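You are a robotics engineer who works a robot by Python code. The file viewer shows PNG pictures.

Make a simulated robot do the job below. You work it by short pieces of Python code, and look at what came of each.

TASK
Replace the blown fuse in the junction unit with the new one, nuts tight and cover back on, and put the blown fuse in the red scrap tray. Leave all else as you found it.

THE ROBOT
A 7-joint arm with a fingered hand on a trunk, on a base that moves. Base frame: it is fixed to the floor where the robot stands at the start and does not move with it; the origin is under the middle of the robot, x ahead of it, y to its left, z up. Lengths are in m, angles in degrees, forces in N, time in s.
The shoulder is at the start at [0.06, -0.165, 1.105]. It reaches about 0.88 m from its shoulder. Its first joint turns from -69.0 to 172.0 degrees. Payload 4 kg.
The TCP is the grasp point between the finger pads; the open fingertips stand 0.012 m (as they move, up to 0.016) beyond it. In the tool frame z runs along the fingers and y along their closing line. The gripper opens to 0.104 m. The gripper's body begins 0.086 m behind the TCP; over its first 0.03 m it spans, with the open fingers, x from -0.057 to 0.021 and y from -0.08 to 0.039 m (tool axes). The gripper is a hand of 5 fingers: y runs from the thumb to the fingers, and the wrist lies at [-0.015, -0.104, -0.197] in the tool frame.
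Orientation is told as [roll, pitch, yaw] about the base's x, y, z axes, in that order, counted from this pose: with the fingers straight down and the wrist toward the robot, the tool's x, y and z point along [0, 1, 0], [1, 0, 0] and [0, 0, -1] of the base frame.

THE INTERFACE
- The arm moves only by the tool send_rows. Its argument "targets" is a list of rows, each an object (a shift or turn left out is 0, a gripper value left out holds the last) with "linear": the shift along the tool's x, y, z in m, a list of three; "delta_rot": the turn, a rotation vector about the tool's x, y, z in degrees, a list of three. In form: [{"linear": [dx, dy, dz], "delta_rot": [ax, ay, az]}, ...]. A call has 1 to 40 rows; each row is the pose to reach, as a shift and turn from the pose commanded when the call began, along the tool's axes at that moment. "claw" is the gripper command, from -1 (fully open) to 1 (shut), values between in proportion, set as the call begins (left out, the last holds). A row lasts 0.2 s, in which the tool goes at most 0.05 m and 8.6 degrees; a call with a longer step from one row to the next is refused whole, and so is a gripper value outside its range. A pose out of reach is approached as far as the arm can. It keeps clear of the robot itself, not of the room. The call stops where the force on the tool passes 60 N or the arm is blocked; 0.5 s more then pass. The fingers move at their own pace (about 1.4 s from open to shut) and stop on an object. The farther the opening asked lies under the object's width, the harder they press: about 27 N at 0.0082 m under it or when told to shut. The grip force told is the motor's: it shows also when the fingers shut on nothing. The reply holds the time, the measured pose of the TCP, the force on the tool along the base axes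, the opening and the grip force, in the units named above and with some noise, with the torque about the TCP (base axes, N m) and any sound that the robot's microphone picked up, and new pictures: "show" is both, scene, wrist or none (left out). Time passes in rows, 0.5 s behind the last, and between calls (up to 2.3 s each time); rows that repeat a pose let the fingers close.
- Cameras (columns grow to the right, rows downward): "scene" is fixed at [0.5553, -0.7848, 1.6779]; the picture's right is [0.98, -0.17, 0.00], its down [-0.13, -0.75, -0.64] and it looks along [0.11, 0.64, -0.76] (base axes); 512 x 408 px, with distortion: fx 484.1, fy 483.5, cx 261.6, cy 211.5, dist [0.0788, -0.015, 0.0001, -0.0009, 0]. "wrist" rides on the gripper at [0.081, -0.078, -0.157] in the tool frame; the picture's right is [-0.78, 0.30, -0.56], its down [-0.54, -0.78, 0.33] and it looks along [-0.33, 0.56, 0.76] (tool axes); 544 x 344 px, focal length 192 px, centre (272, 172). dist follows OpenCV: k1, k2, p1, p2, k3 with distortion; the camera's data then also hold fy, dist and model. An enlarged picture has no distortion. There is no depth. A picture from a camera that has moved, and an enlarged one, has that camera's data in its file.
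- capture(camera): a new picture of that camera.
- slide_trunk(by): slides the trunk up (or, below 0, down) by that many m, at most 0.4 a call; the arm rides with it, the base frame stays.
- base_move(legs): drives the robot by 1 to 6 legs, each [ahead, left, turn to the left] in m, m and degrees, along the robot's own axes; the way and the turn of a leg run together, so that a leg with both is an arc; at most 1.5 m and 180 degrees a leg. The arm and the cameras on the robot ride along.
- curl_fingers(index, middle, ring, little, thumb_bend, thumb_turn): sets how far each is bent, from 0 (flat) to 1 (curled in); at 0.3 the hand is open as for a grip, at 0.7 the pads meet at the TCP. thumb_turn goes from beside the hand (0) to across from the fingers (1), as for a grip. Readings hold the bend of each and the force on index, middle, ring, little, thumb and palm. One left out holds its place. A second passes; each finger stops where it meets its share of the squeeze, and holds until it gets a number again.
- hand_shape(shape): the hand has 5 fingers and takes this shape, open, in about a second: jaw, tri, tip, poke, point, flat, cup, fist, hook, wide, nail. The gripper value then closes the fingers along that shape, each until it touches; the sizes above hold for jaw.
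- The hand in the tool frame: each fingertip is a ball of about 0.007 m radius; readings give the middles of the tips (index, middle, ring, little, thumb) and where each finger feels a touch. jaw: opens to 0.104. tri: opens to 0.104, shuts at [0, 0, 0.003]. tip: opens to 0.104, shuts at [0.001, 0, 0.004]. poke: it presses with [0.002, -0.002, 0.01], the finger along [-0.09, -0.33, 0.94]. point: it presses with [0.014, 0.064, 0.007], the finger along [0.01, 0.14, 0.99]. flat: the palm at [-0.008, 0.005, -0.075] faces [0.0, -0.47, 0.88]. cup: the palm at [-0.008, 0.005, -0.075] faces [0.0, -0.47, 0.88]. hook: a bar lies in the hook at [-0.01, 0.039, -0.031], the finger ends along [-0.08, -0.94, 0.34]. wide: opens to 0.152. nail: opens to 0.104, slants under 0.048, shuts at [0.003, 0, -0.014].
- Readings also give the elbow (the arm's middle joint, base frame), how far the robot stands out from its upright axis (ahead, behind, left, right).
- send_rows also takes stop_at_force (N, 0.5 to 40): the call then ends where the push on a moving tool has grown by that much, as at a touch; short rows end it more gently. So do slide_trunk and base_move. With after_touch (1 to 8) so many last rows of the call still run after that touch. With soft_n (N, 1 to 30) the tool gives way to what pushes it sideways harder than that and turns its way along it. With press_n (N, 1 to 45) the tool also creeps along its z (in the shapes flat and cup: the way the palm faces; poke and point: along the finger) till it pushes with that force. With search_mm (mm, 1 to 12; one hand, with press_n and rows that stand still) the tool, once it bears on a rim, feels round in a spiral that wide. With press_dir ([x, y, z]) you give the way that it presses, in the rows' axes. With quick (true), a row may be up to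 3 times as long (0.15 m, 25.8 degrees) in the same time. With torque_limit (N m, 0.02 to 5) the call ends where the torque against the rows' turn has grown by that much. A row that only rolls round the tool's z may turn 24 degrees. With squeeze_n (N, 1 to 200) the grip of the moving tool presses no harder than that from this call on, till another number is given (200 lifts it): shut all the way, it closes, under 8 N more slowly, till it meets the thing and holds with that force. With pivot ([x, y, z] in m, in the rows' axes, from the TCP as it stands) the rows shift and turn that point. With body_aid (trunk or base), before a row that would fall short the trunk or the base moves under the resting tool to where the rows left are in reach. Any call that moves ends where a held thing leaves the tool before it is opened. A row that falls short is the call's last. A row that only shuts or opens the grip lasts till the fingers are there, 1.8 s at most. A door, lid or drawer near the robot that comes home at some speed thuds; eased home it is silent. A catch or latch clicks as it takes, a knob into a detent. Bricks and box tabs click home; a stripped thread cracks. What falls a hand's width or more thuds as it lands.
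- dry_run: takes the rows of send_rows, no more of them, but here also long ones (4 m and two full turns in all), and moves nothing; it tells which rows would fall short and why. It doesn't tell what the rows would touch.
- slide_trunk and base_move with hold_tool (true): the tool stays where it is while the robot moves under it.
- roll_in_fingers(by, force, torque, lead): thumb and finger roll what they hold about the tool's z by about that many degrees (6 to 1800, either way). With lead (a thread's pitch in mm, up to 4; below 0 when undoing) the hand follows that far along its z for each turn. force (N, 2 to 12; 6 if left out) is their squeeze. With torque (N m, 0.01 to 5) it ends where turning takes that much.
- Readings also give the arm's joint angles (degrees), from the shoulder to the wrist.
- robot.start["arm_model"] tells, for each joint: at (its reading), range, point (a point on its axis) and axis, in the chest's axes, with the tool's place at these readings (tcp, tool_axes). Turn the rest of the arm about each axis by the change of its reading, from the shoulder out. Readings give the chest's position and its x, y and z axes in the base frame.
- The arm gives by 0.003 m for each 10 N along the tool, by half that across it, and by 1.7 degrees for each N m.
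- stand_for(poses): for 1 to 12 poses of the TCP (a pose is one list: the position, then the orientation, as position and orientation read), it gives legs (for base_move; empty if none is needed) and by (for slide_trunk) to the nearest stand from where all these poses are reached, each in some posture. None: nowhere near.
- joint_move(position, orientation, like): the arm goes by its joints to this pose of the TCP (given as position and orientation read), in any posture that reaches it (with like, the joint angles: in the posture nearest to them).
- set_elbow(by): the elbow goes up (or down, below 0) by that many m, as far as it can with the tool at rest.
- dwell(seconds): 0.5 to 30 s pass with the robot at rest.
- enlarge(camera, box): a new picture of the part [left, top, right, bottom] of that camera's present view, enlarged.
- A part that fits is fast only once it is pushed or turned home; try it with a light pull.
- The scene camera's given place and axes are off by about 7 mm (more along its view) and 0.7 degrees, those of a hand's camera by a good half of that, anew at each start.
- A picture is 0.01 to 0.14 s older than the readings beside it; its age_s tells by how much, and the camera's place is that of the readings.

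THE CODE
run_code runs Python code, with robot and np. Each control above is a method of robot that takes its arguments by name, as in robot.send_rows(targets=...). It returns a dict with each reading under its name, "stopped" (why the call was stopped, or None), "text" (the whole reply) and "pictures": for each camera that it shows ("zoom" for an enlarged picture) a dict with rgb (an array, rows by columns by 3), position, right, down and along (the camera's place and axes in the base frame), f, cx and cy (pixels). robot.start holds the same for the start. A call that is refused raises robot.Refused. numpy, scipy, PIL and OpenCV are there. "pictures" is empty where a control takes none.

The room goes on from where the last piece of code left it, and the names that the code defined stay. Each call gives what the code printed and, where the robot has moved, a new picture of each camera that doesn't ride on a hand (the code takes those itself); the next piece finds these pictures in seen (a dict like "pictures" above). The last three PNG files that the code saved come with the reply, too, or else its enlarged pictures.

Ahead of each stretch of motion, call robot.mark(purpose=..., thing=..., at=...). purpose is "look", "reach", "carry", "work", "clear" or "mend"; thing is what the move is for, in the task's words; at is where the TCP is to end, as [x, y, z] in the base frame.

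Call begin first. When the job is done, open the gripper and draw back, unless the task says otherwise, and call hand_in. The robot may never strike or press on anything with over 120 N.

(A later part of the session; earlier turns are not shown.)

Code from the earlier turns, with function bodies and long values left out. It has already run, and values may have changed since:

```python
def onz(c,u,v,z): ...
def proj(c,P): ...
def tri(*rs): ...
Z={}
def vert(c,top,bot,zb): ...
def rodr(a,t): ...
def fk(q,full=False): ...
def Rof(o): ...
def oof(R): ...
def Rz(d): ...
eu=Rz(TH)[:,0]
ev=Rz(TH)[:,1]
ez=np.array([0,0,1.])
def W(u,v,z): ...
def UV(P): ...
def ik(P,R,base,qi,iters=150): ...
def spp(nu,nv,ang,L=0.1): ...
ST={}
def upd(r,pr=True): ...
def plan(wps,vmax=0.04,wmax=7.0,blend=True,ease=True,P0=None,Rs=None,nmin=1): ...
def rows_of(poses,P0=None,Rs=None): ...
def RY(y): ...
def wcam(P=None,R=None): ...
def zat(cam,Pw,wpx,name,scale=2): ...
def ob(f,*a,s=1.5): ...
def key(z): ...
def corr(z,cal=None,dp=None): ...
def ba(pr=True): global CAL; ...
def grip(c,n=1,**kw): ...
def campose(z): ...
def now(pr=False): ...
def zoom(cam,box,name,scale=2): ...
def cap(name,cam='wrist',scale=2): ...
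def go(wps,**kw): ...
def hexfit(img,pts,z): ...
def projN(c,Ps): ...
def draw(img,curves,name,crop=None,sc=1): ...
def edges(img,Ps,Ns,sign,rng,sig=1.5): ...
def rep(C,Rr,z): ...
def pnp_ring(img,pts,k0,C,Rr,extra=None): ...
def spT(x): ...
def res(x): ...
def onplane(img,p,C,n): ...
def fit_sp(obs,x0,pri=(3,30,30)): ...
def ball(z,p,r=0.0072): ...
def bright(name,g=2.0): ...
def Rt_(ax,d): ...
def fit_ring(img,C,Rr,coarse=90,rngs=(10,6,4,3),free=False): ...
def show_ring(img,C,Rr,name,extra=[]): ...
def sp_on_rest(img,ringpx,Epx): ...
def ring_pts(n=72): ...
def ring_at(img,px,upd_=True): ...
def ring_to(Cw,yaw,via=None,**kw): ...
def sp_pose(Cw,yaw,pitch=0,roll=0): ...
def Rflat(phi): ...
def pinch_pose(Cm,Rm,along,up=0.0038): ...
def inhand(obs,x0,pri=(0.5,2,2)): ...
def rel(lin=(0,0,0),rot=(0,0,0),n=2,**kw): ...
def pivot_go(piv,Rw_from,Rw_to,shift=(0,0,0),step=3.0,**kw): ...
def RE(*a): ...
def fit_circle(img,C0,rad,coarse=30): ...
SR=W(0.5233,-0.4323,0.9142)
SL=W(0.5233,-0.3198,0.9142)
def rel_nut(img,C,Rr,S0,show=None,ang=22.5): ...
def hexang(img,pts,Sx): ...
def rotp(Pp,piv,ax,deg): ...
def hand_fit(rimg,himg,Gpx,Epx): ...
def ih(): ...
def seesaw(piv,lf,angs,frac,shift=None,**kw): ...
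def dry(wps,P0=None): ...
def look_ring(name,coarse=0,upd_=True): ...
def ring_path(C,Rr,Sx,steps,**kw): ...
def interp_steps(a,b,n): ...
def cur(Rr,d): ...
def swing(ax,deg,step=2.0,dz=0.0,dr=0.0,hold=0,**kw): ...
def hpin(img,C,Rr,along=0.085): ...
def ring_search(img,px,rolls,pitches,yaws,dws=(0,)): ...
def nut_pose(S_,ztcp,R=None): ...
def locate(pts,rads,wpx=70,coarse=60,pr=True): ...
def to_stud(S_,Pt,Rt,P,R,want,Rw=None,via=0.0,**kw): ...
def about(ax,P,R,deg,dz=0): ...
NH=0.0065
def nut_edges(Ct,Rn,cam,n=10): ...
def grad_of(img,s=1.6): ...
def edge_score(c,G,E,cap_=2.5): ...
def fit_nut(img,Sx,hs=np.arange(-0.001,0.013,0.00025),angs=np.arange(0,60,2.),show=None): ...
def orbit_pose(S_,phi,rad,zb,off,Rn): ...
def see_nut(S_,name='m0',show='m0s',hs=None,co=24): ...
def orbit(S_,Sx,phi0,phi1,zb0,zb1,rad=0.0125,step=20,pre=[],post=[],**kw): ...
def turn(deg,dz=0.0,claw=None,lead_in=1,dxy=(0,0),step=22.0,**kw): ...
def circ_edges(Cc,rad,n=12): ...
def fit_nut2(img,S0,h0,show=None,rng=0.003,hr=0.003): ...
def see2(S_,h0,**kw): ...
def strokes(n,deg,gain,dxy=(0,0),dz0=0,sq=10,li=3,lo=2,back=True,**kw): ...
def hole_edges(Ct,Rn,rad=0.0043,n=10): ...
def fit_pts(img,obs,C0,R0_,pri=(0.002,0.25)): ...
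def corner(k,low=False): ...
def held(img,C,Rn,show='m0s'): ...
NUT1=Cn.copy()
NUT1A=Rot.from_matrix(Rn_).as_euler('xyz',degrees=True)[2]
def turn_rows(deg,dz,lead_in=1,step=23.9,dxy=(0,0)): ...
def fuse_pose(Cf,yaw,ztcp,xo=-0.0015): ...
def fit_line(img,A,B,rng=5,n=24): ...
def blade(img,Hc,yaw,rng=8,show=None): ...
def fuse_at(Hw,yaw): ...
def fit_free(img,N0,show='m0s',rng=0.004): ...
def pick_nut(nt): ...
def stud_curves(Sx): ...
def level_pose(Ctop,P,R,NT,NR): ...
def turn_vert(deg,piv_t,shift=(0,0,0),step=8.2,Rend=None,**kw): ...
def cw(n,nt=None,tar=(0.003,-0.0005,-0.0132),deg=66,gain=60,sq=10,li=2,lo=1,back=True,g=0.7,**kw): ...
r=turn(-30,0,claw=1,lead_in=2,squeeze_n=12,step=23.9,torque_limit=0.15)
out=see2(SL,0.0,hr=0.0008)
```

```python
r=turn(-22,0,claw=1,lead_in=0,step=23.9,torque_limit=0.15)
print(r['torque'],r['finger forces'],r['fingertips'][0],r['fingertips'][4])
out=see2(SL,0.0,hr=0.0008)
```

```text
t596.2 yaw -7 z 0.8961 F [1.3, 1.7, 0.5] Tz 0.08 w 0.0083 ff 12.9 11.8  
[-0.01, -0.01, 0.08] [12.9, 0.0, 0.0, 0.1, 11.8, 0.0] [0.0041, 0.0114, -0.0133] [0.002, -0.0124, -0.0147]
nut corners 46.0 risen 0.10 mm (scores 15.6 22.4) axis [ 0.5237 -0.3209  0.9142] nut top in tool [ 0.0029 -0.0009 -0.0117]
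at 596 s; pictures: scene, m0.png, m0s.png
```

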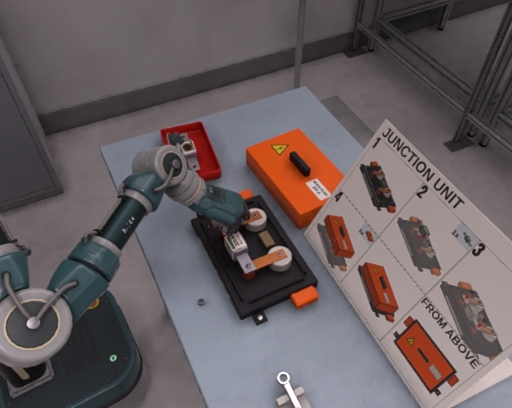

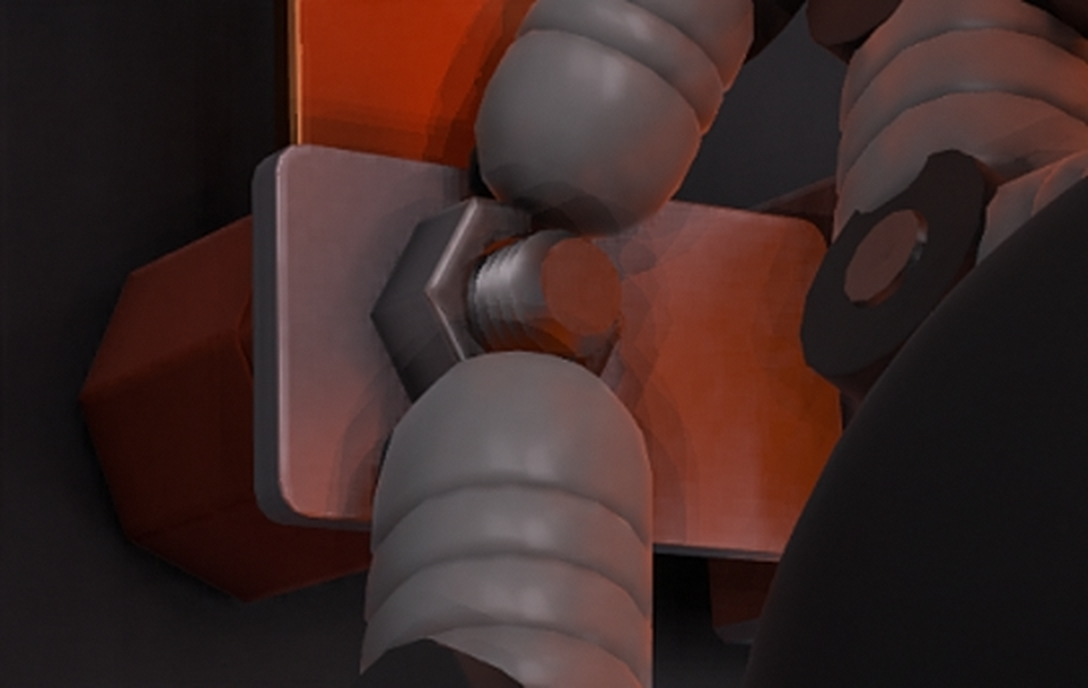

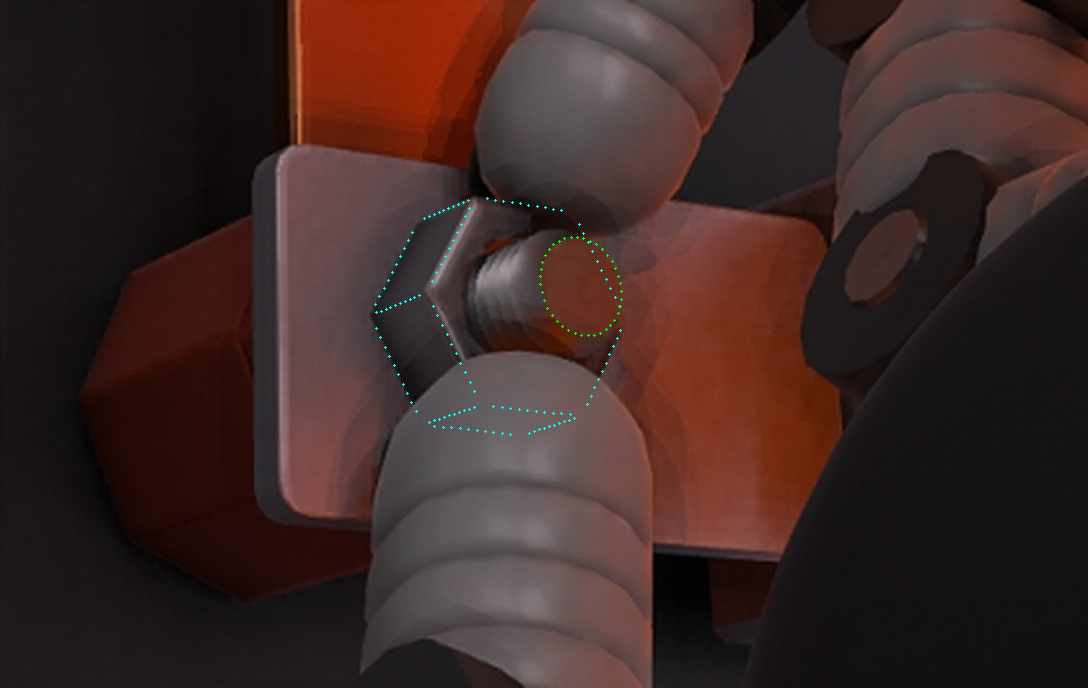

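```python
LANG=out[1]
print(NUT1,UV(NUT1),NUT1A)
P,R=now(); Rp=RY(-9.6)
Pp=np.array([NUT1[0],NUT1[1],NUT1[2]+0.012])-Rp@np.array([0.0026,-0.001,0])
wps=[(P+ez*0.04,R),(Pp+ez*0.06+0.02*eu+0.02*ev,Rp),(Pp+ez*0.02,Rp),(Pp,Rp)]
dry(wps)
robot.mark(purpose='reach',thing='right nut',at=[float(x) for x in Pp-ez*0.025])
ps=[(P,R)]+plan(wps,0.03,7.0,True,True)
r=upd(robot.send_rows(targets=rows_of(ps),claw=0.56))
zat('wrist',NUT1,70,'m0'); N,ang,nt=fit_free('m0',NUT1)
```

```text
[ 0.5252 -0.3017  0.856 ] [ 0.4194 -0.437   0.856 ] 80.40976482218784
2 every row is in reach
fingertips at the last pose, as now bent (base frame): [[0.537, -0.302, 0.88], [0.522, -0.312, 0.926], [0.517, -0.328, 0.932], [0.514, -0.339, 0.937], [0.513, -0.3, 0.882]]
t 599.9 P [0.5251, -0.3027, 0.8649] uv [ 0.419  -0.4379  0.8649] o [-0.2, 0.3, -9.1] F [-0.7, -0.6, 0.6] T [-0.02, 0.02, 0.0] w 0.0228 ff 0.1 stop None
    ["joints allow a turn about the tool's z of: [60.0, -220.0]"]
nut [ 0.4194 -0.4374  0.856 ] corners 20.0 score 23.5 in tool [0.0017 0.0004 0.0101]
at 600 s; pictures: scene, m0.png, m0s.png
```

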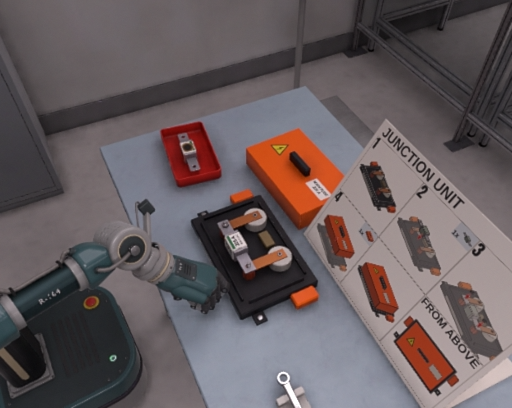

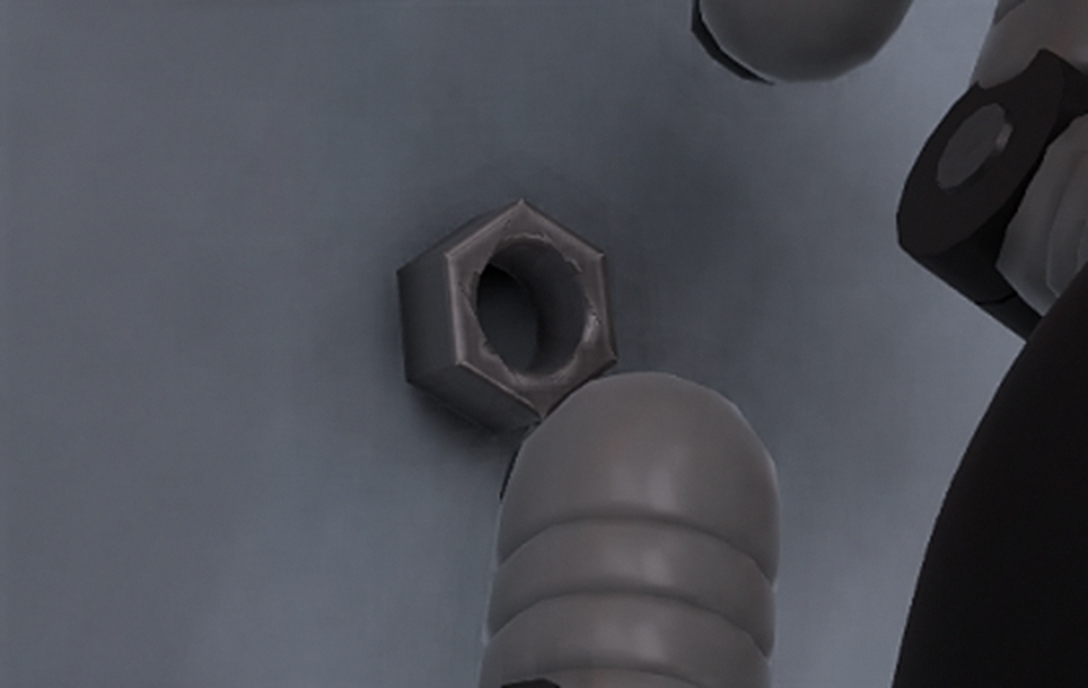

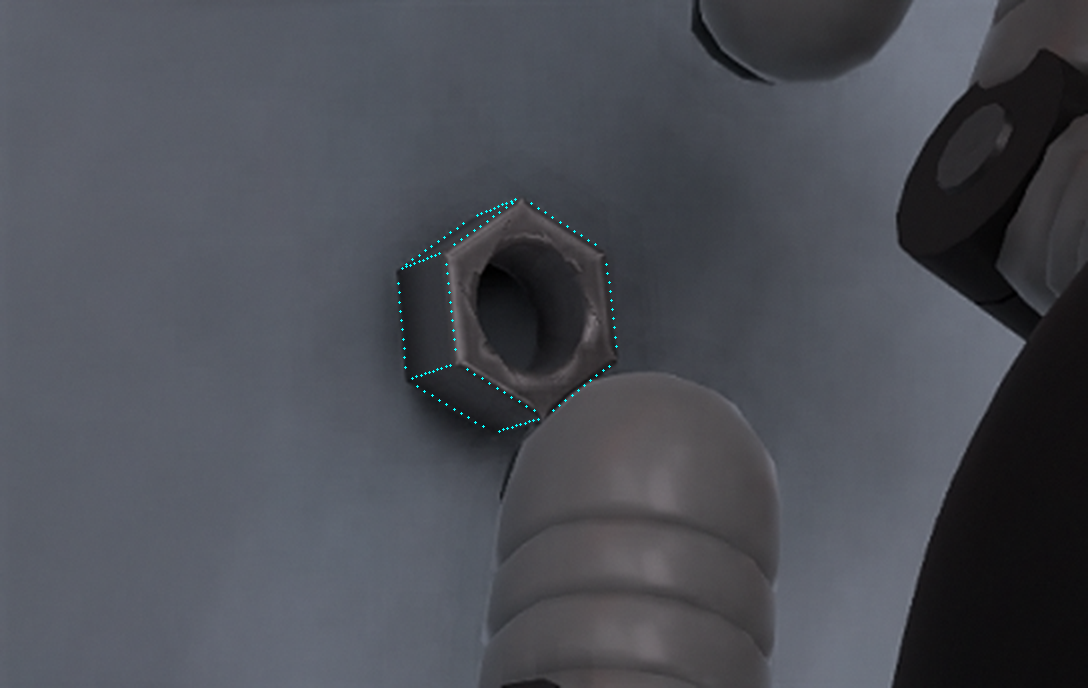

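```python
r=pick_nut(nt+[0.0006,0,0])
zat('wrist',NUT1,70,'m0'); N,ang,nt=fit_free('m0',NUT1)
```

```text
t 601.9 P [0.5267, -0.3033, 0.8425] uv [ 0.4204 -0.4389  0.8425] o [-0.2, 0.2, -9.1] F [0.3, 0.4, 1.4] T [-0.01, -0.04, -0.01] w 0.0228 ff 0.0 stop stopped in row 7: the force on the tool changed by as much as was asked; the commanded pose now lies on the row's line, as far along as the tool got
    ['touch: [[0.0058, 0.0153, -0.0068], -, -, -, -]', "joints allow a turn about the tool's z of: [70.0, -30.0]", "stopped in row 7: the force on the tool changed by as much as was asked; the commanded pose now lies on the row's line, as far along as the tool got"]
t 603.6 P [0.5269, -0.3038, 0.8431] uv [ 0.4205 -0.4395  0.8431] o [-0.2, 0.2, -9.1] F [-0.5, -0.5, 3.6] T [0.04, -0.03, 0.02] w 0.0093 ff 6.2 stop None
    ['touch: [[0.0019, 0.0057, -0.0096], -, -, -, [0.0003, -0.0087, -0.0111]]', "joints allow a turn about the tool's z of: [70.0, -30.0]"]
[7.0, 0.0, 0.1, 0.1, 7.0, 0.0] [0.004, 0.01, -0.0149] [0.0028, -0.0146, -0.0153]
nut [ 0.4193 -0.4369  0.856 ] corners 20.7 score 17.1 in tool [ 0.0029 -0.0012 -0.0129]
at 604 s; pictures: scene, m0.png, m0s.png
```

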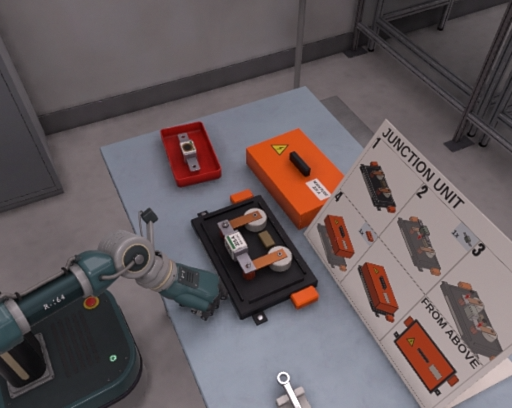

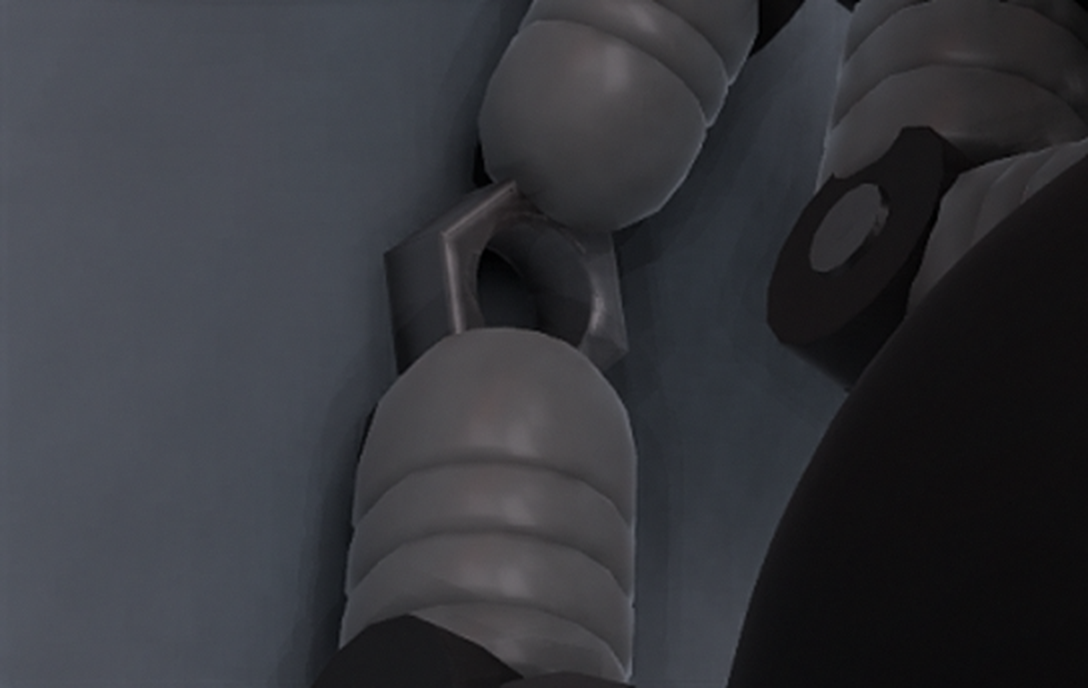

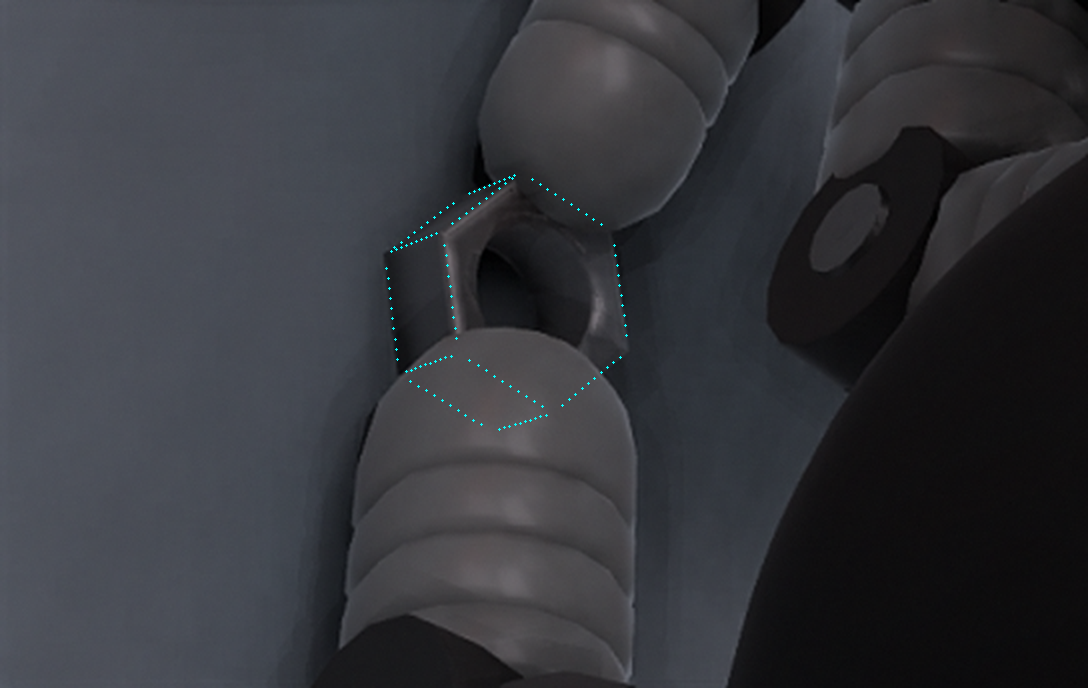

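```python
z=Z['m0']; NT=nt.copy(); NR=z['R'].T@Rz(ang+60)
P,R=now(); Rt=RY(45)
Pt=SR+[0,0,NH+0.008]-Rt@NT
wps=[(P+ez*0.03,R),(P+ez*0.085+0.02*eu,RY(5)),(Pt+ez*0.015,Rt),(Pt,Rt)]
robot.mark(purpose='carry',thing='right nut',at=[float(x) for x in Pt-ez*0.015])
ps=[(P+ez*0.003,R),(P+ez*0.010,R)]+plan(wps,0.03,7.0,True,True,P0=P+ez*0.01)
r=upd(robot.send_rows(targets=rows_of(ps))); print(r['finger forces'],r['fingertips'][0],r['fingertips'][4])
zat('wrist',SR+[0,0,0.006],70,'m0'); z=Z['m0']
Cn=z['P']+z['R']@NT; Rn_=z['R']@NR
draw('m0',[(np.concatenate(nut_edges(Cn,Rn_,corr(z)['position'])),'cyan'),(np.concatenate(hole_edges(Cn,Rn_)),'lime')]+stud_curves(SR),'m0s')
print([proj(corr(z),Cn+Rn_@np.array(corner(k))).round(0) for k in range(6)])
```

```text
t 606.6 P [0.6267, -0.2692, 0.9146] uv [ 0.526  -0.4343  0.9146] o [0.0, 0.0, 44.8] F [-0.7, 1.0, 0.1] T [-0.02, -0.01, -0.04] w 0.0085 ff 6.3 stop None
    ['touch: [[0.0014, 0.0054, -0.0092], -, -, -, [0.0018, -0.0076, -0.01]]', "joints allow a turn about the tool's z of: [200.0, -90.0]"]
[5.3, 0.0, 0.0, 0.1, 5.2, 0.0] [0.004, 0.01, -0.0149] [0.0031, -0.0133, -0.0144]
[array([521., 225.]), array([536., 346.]), array([630., 404.]), array([704., 342.]), array([688., 226.]), array([598., 167.])]
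at 607 s; pictures: scene, m0.png, m0s.png
```

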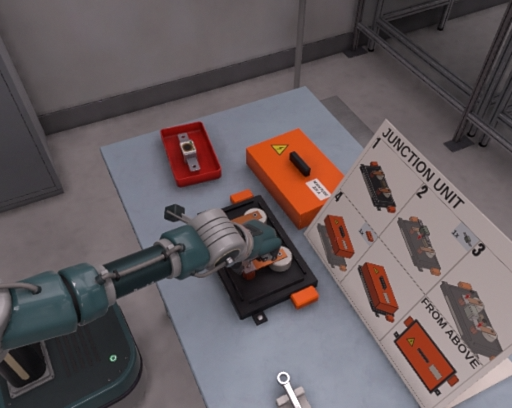

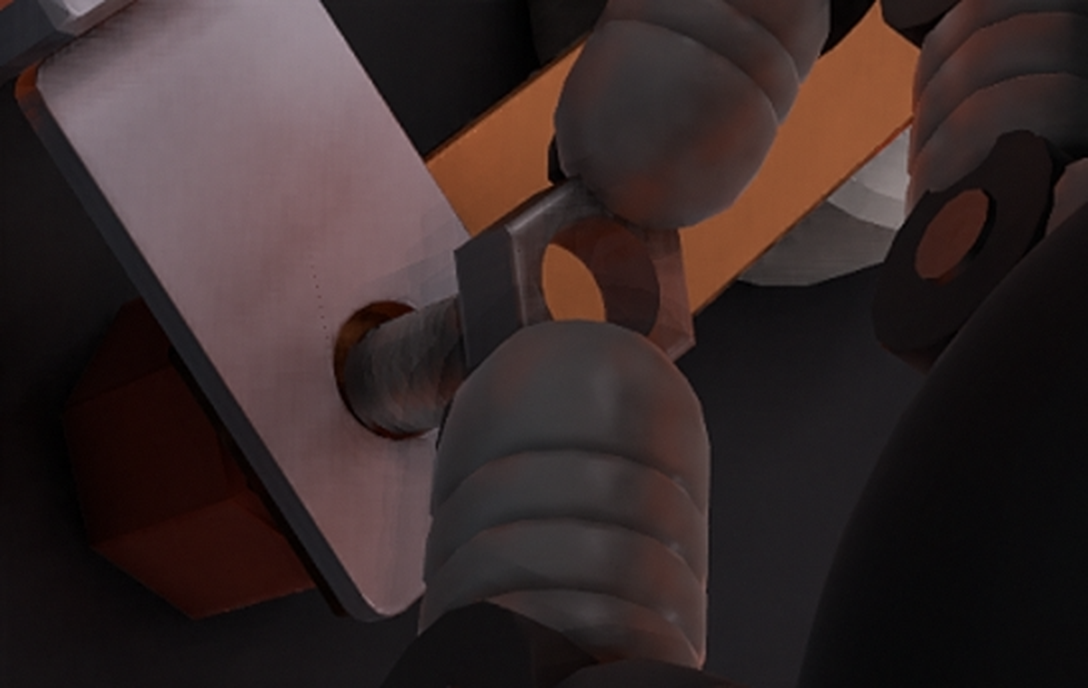

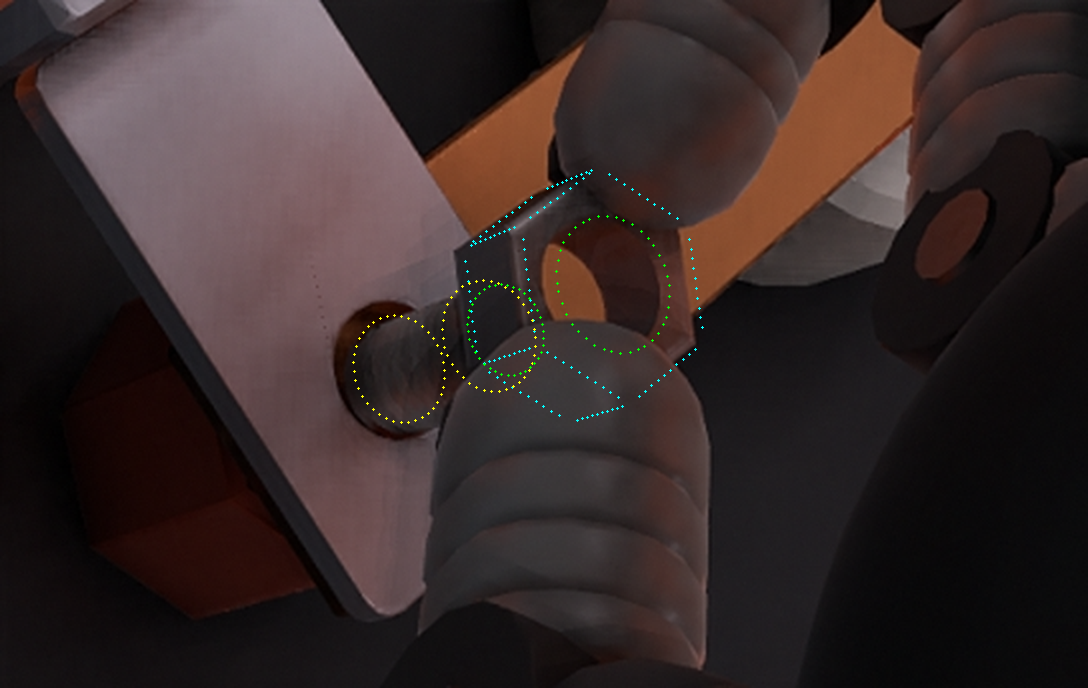

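```python
Cn,Rn_=fit_pts('m0',[(corner(0),(511,229)),(corner(0,True),(455,251)),(corner(3),(695,343)),(corner(4),(679,228)),(corner(5),(580,178))],Cn,Rn_,pri=(0.002,0.1))
held('m0',Cn,Rn_)
c=corr(Z['m0']); b=SR-[0,0,0.0135]; pb=proj(c,b); Sb=onz(c,pb[0]-3,pb[1]+7,b[2]); Sx=Sb+[0,0,0.0135]
print(UV(Sx),UV(Cn),UV(Cn-Rn_[:,2]*NH))
zat('scene',SR+[0,0,0.004],50,'s0'); z=Z['s0']
draw('s0',[(np.concatenate(nut_edges(Cn,Rn_,corr(z)['position'])),'cyan')]+stud_curves(SR),'s0s')
```

```text
res [-1.1  0.6 -0.1  1.7 -0.4  0.3 -1.3  0.4  2.9 -3. ]
nut top in tool [ 0.0026 -0.0007 -0.011 ] axis in tool [ 0.02  0.   -1.  ] rpy [  0.    1.4 134.9]
[ 0.5228 -0.4325  0.9142] [ 0.5232 -0.4318  0.9259] [ 0.5233 -0.432   0.9194]
at 607 s; pictures: m0s.png, s0.png, s0s.png
```

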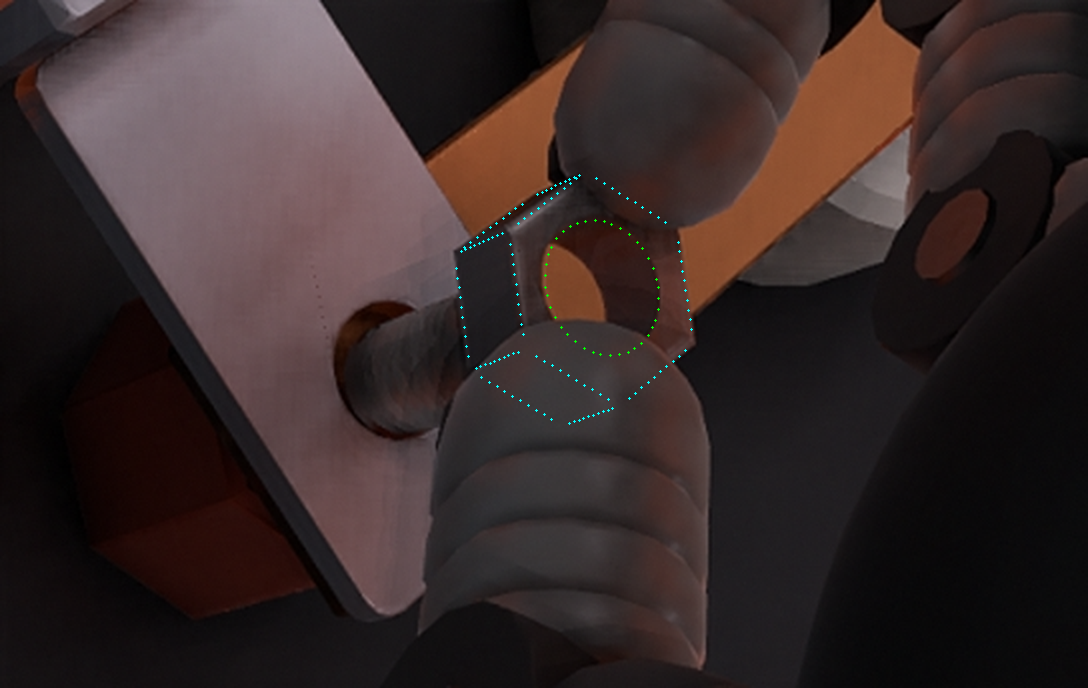

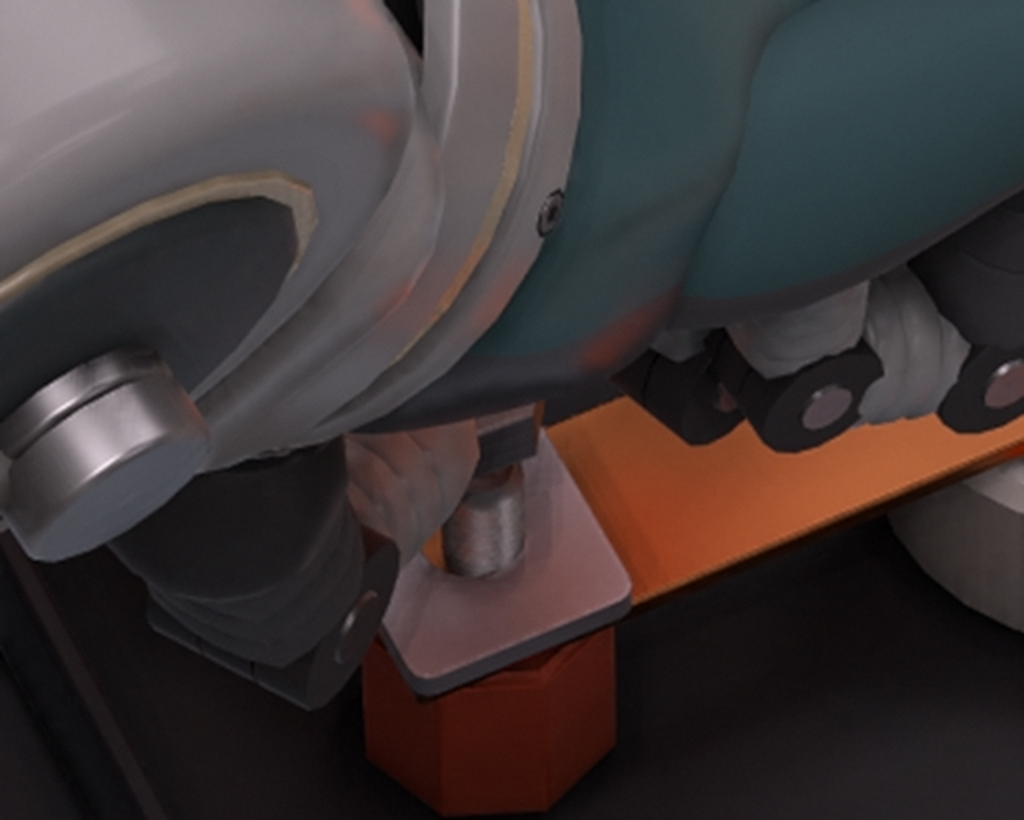

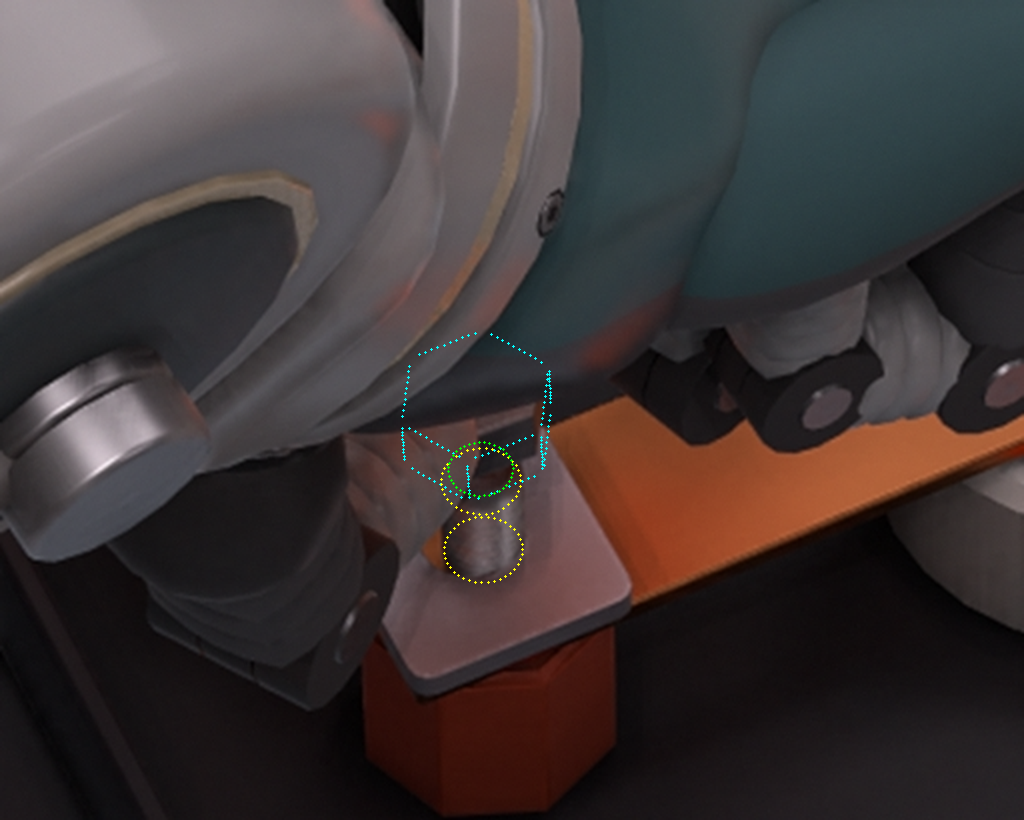

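```python
z=Z['m0']; NT=z['R'].T@(Cn-z['P']); NR=z['R'].T@Rn_
P,R=now(); d=-0.0002*eu-0.0007*ev
ps=[(P+d*k-ez*h,R) for k,h in ((0.6,0.001),(1,0.003),(1,0.005),(1,0.0068),(1,0.0084),(1,0.0098),(1,0.011),(1,0.012),(1,0.0128),(1,0.0134))]
r=upd(robot.send_rows(targets=rows_of(ps),stop_at_force=1.5)); print(r['finger forces'],r['fingertips'][0],r['fingertips'][4])
out=see2(SR,0.005)
```

```text
t 609.4 P [0.6287, -0.269, 0.9024] uv [ 0.5279 -0.4346  0.9024] o [0.0, 0.0, 44.8] F [0.7, 1.7, 0.4] T [-0.03, 0.01, -0.03] w 0.0082 ff 5.9 stop stopped in row 10: the force on the tool changed by as much as was asked; the commanded pose now lies on the row's line, as far along as the tool got
    ['touch: [[0.002, 0.0048, -0.0088], -, -, -, [0.0018, -0.0073, -0.01]]', "joints allow a turn about the tool's z of: [50.0, -10.0]", "stopped in row 10: the force on the tool changed by as much as was asked; the commanded pose now lies on the row's line, as far along as the tool got"]
[4.9, 0.0, 0.0, 0.1, 3.8, 0.1] [0.004, 0.01, -0.0149] [0.0031, -0.0133, -0.0144]
nut corners 12.0 risen 5.00 mm (scores 19.7 27.2) axis [ 0.5235 -0.4321  0.9142] nut top in tool [ 0.004  -0.0013 -0.0108]
at 609 s; pictures: scene, m0.png, m0s.png
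```

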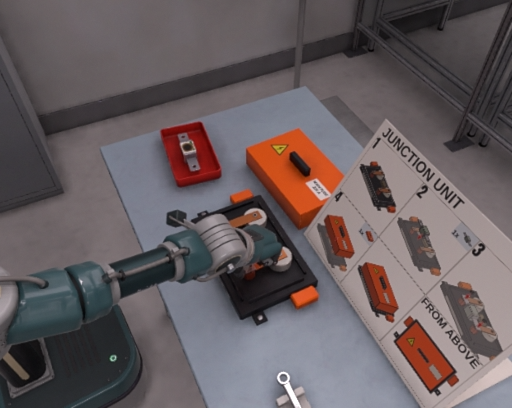

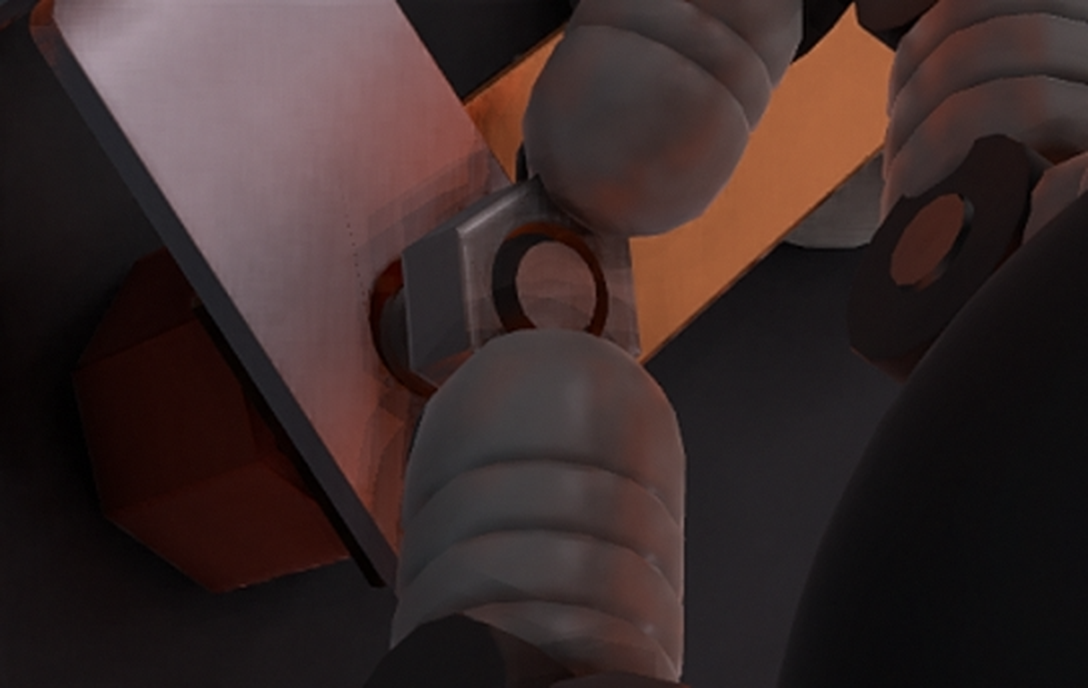

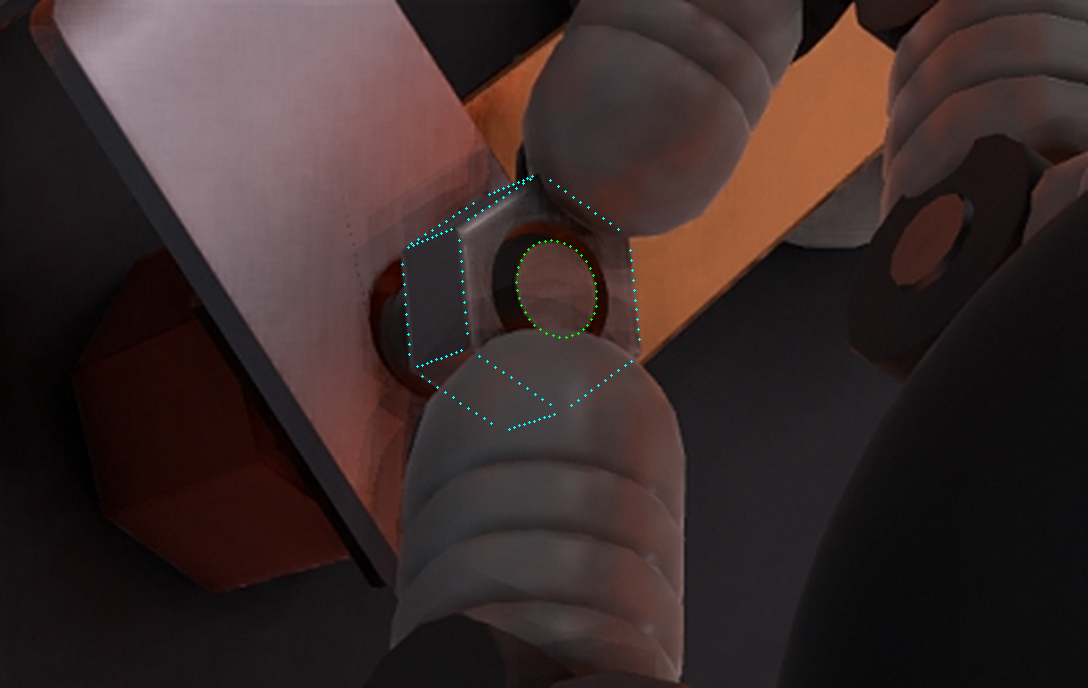

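```python
P,R=now()
robot.mark(purpose='work',thing='right nut',at=[float(x) for x in P-ez*0.005])
dw=R@(out[3]-np.array([0.003,-0.0005,-0.0132]))*[0.7,0.7,1]+[0,0,0.001]
r=turn(-66,-0.001,claw=1,lead_in=0,squeeze_n=8,step=23.9,torque_limit=0.25)
dt=ST['R'].T@dw
r=turn(66,-dt[2],claw=0.62,lead_in=1,step=23.9,dxy=dt[:2])
out=see2(SR,0.0048,hr=0.0012)
r=cw(5,out[3],torque_limit=0.25,g=0.4)
out=see2(SR,0.004,hr=0.0015)
```

```text
t610.5 yaw -22 z 0.9018 F [0.2, -2.7, 2.6] Tz 0.00 w 0.0083 ff 8.0 7.5  
t612.0 yaw 45 z 0.9001 F [-0.1, 1.3, -0.6] Tz 0.01 w 0.0194 ff 0.0 0.0  
nut corners 13.3 risen 4.80 mm (scores 26.0 32.9) axis [ 0.5234 -0.4315  0.9142] nut top in tool [ 0.0028 -0.0011 -0.0135]
t613.6 yaw -21 z 0.8988 F [-1.2, -0.5, -0.2] Tz 0.04 w 0.0067 ff 10.8 8.7  
t615.1 yaw 45 z 0.8991 F [0.7, 0.0, 0.4] Tz 0.01 w 0.0206 ff 0.1 0.0  
t616.7 yaw -21 z 0.8990 F [0.3, 2.1, 0.1] Tz -0.01 w 0.0075 ff 11.5 8.9  
t618.2 yaw 45 z 0.9000 F [-0.7, -0.5, 0.4] Tz 0.04 w 0.0202 ff 0.1 0.1  
t619.7 yaw -21 z 0.9011 F [1.6, -1.9, 0.3] Tz 0.00 w 0.0079 ff 9.0 7.8  
t621.0 yaw 45 z 0.9001 F [-0.5, -0.1, 0.3] Tz 0.01 w 0.0206 ff 0.0 0.1  
t622.6 yaw -21 z 0.8984 F [1.5, 2.5, 0.8] Tz 0.02 w 0.0073 ff 12.5 7.8  
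t623.9 yaw 45 z 0.9002 F [0.6, -0.4, 0.4] Tz 0.03 w 0.0208 ff 0.0 0.0  
t625.5 yaw -21 z 0.8988 F [2.5, 1.5, 0.4] Tz 0.02 w 0.0075 ff 11.9 7.4  
t626.8 yaw 45 z 0.8991 F [0.0, -0.1, -0.1] Tz 0.03 w 0.0206 ff 0.1 0.0  
nut corners 27.3 risen 4.20 mm (scores 22.9 26.5) axis [ 0.5231 -0.4319  0.9142] nut top in tool [ 0.0036 -0.0018 -0.014 ]
at 627 s; pictures: scene, m0.png, m0s.png
```

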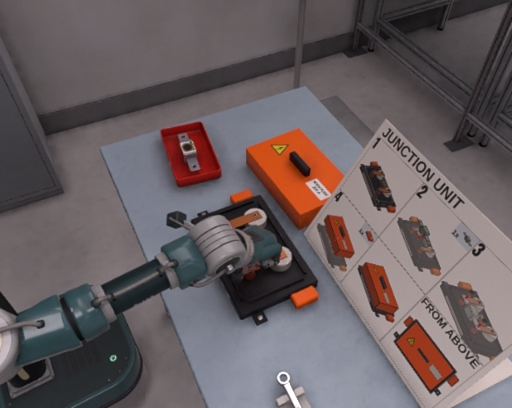

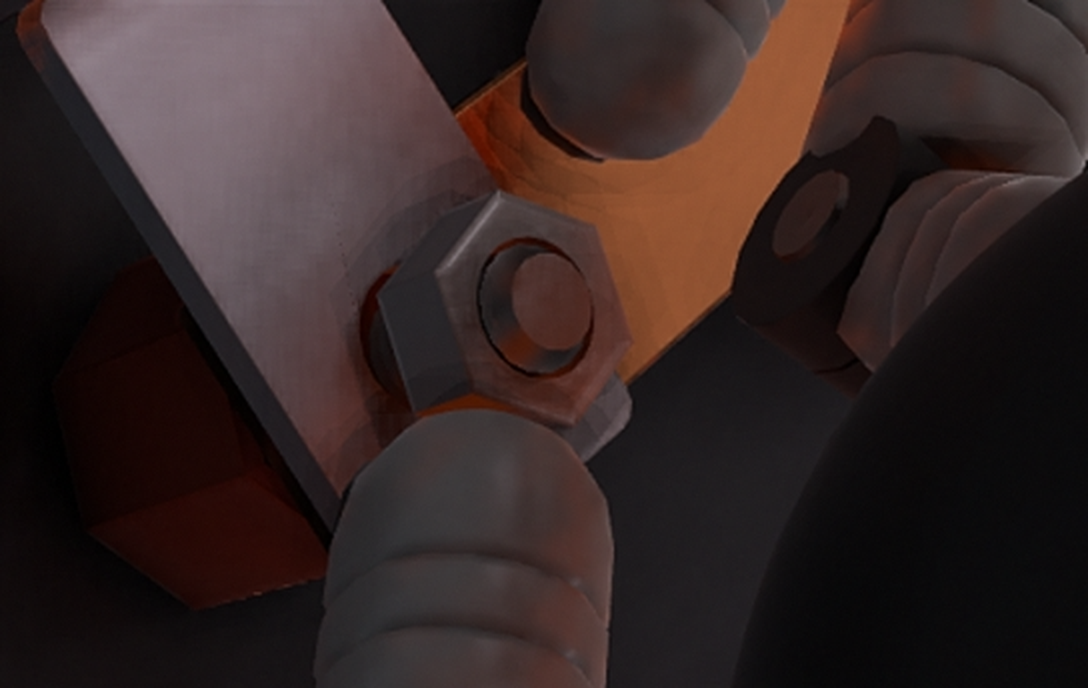

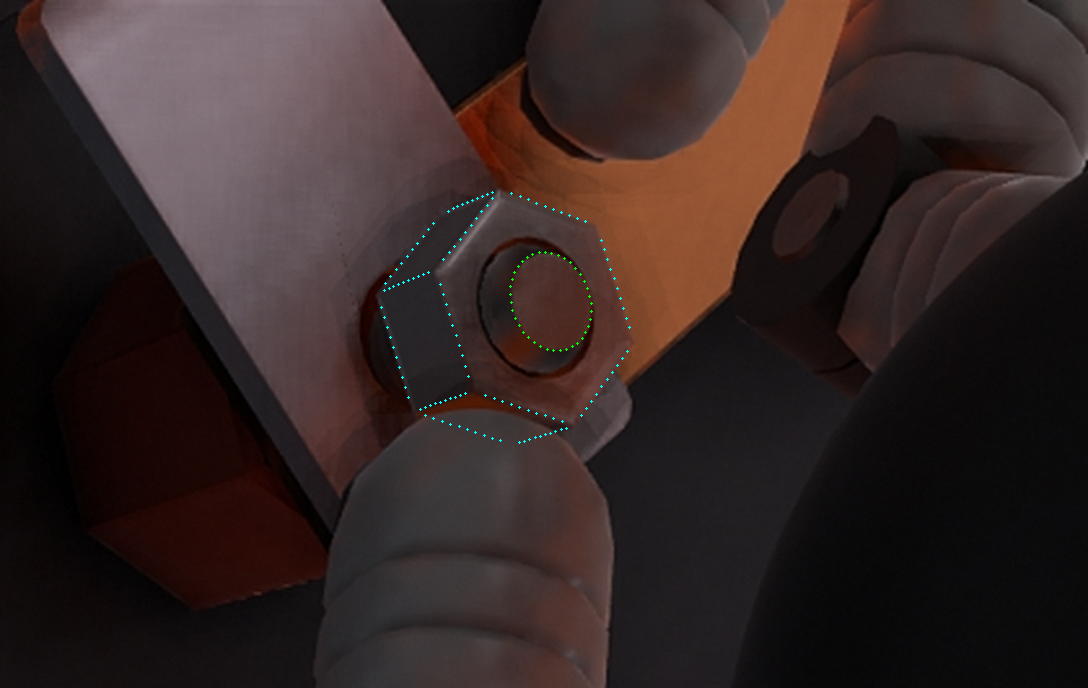

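```python
for i in range(3):
    r=cw(6,out[3],tar=(0.003,-0.0005,-0.0126),torque_limit=0.25,g=0.4)
    if r['stopped']: break
    out=see2(SR,out[2]-0.001,hr=0.0012)
```

```text
t628.3 yaw -21 z 0.8985 F [1.6, 1.2, -0.5] Tz 0.00 w 0.0072 ff 11.6 7.9  
t629.7 yaw 45 z 0.9005 F [0.1, 0.0, 0.5] Tz -0.04 w 0.0202 ff 0.0 0.0  
t631.3 yaw -21 z 0.8998 F [1.6, 0.2, 1.6] Tz -0.01 w 0.0080 ff 9.1 7.1  
t632.7 yaw 45 z 0.9006 F [0.0, -0.8, -0.6] Tz -0.03 w 0.0207 ff 0.1 0.0  
t634.2 yaw -21 z 0.9003 F [2.2, -0.3, 1.9] Tz 0.01 w 0.0085 ff 8.9 7.5  
t635.6 yaw 45 z 0.8996 F [-0.7, -0.6, 0.2] Tz -0.02 w 0.0201 ff 0.0 0.0  
t637.2 yaw -21 z 0.9010 F [1.5, 1.3, 2.2] Tz 0.02 w 0.0081 ff 8.9 7.7  
t638.5 yaw 45 z 0.8996 F [-1.1, -0.1, -0.4] Tz -0.01 w 0.0204 ff 0.1 0.0  
t640.1 yaw -21 z 0.9005 F [2.1, 1.0, 0.5] Tz 0.01 w 0.0086 ff 8.2 6.1  
t641.4 yaw 45 z 0.8995 F [0.0, -0.3, 0.7] Tz 0.02 w 0.0192 ff 0.1 0.0  
t642.9 yaw -21 z 0.9004 F [1.5, -1.3, 0.7] Tz -0.01 w 0.0078 ff 8.9 7.8  
t644.3 yaw 45 z 0.9004 F [-0.1, 0.5, -0.3] Tz 0.01 w 0.0192 ff 0.0 0.0  
nut corners 16.7 risen 3.00 mm (scores 24.1 22.1) axis [ 0.5233 -0.4333  0.9142] nut top in tool [ 0.0025 -0.0002 -0.0109]
t645.8 yaw -21 z 0.9000 F [1.1, -0.5, 0.7] Tz 0.04 w 0.0084 ff 8.1 7.5  
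t647.3 yaw 45 z 0.8982 F [0.4, 0.5, -0.1] Tz 0.00 w 0.0202 ff 0.1 0.1  
t649.0 yaw -21 z 0.8967 F [0.6, 1.0, 0.1] Tz 0.04 w 0.0077 ff 11.4 7.0  
t650.4 yaw 45 z 0.8989 F [-0.6, 0.2, -0.5] Tz -0.01 w 0.0204 ff 0.0 0.1  
t652.1 yaw -21 z 0.8962 F [-0.2, -0.7, -0.2] Tz 0.00 w 0.0077 ff 9.9 8.3  
t653.5 yaw 45 z 0.8988 F [-0.7, -0.6, -0.2] Tz -0.02 w 0.0207 ff 0.0 0.1  
t655.1 yaw -21 z 0.8967 F [-1.2, 1.5, -0.4] Tz 0.01 w 0.0080 ff 11.5 8.9  
t656.4 yaw 45 z 0.8962 F [0.2, 0.6, 0.3] Tz -0.01 w 0.0200 ff 0.0 0.0  
t658.0 yaw -21 z 0.8972 F [0.6, 0.6, -0.7] Tz 0.02 w 0.0084 ff 9.9 7.1  
t659.4 yaw 45 z 0.8980 F [0.2, -0.3, -0.1] Tz 0.04 w 0.0200 ff 0.1 0.0  
t661.0 yaw -21 z 0.8949 F [1.7, 1.6, -0.2] Tz 0.02 w 0.0079 ff 10.6 6.6  
t662.3 yaw 45 z 0.8952 F [-0.8, 0.3, -0.1] Tz -0.02 w 0.0204 ff 0.1 0.0  
nut corners 20.0 risen 1.70 mm (scores 26.0 19.3) axis [ 0.5228 -0.4315  0.9142] nut top in tool [ 0.004  -0.0012 -0.0147]
t663.8 yaw -21 z 0.8945 F [1.5, -0.2, -0.3] Tz -0.02 w 0.0082 ff 10.9 7.0  
t665.3 yaw 45 z 0.8984 F [-1.0, -1.5, 0.2] Tz -0.01 w 0.0196 ff 0.0 0.1  
t667.0 yaw -21 z 0.8985 F [1.9, 1.7, 0.5] Tz -0.01 w 0.0094 ff 9.0 7.8  
t668.6 yaw 45 z 0.8978 F [0.2, -0.3, 0.8] Tz -0.01 w 0.0190 ff 0.0 0.1  
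t670.1 yaw -21 z 0.8978 F [4.2, 2.4, 0.8] Tz -0.01 w 0.0089 ff 10.1 7.1  
t672.3 yaw 45 z 0.8982 F [-0.1, -0.3, -0.7] Tz -0.05 w 0.0199 ff 0.0 0.1  
t674.0 yaw -21 z 0.8991 F [2.4, -0.9, 2.0] Tz 0.00 w 0.0077 ff 9.4 7.6  
t675.5 yaw 45 z 0.8979 F [-0.2, -0.2, 0.8] Tz 0.00 w 0.0202 ff 0.0 0.1  
t677.0 yaw -21 z 0.8980 F [1.5, 0.8, 0.3] Tz 0.03 w 0.0089 ff 8.9 7.7  
t678.4 yaw 45 z 0.8964 F [-0.6, 0.0, 0.7] Tz -0.03 w 0.0200 ff 0.1 0.0  
t680.1 yaw -21 z 0.8985 F [1.2, -1.7, 3.6] Tz 0.03 w 0.0088 ff 8.9 8.2  
t681.5 yaw 45 z 0.8973 F [0.2, -0.3, -0.8] Tz 0.00 w 0.0208 ff 0.0 0.1  
nut corners 16.7 risen 0.80 mm (scores 20.7 24.5) axis [ 0.5236 -0.4324  0.9142] nut top in tool [ 0.0027 -0.0005 -0.0122]
at 682 s; pictures: scene, m0.png, m0s.png
```

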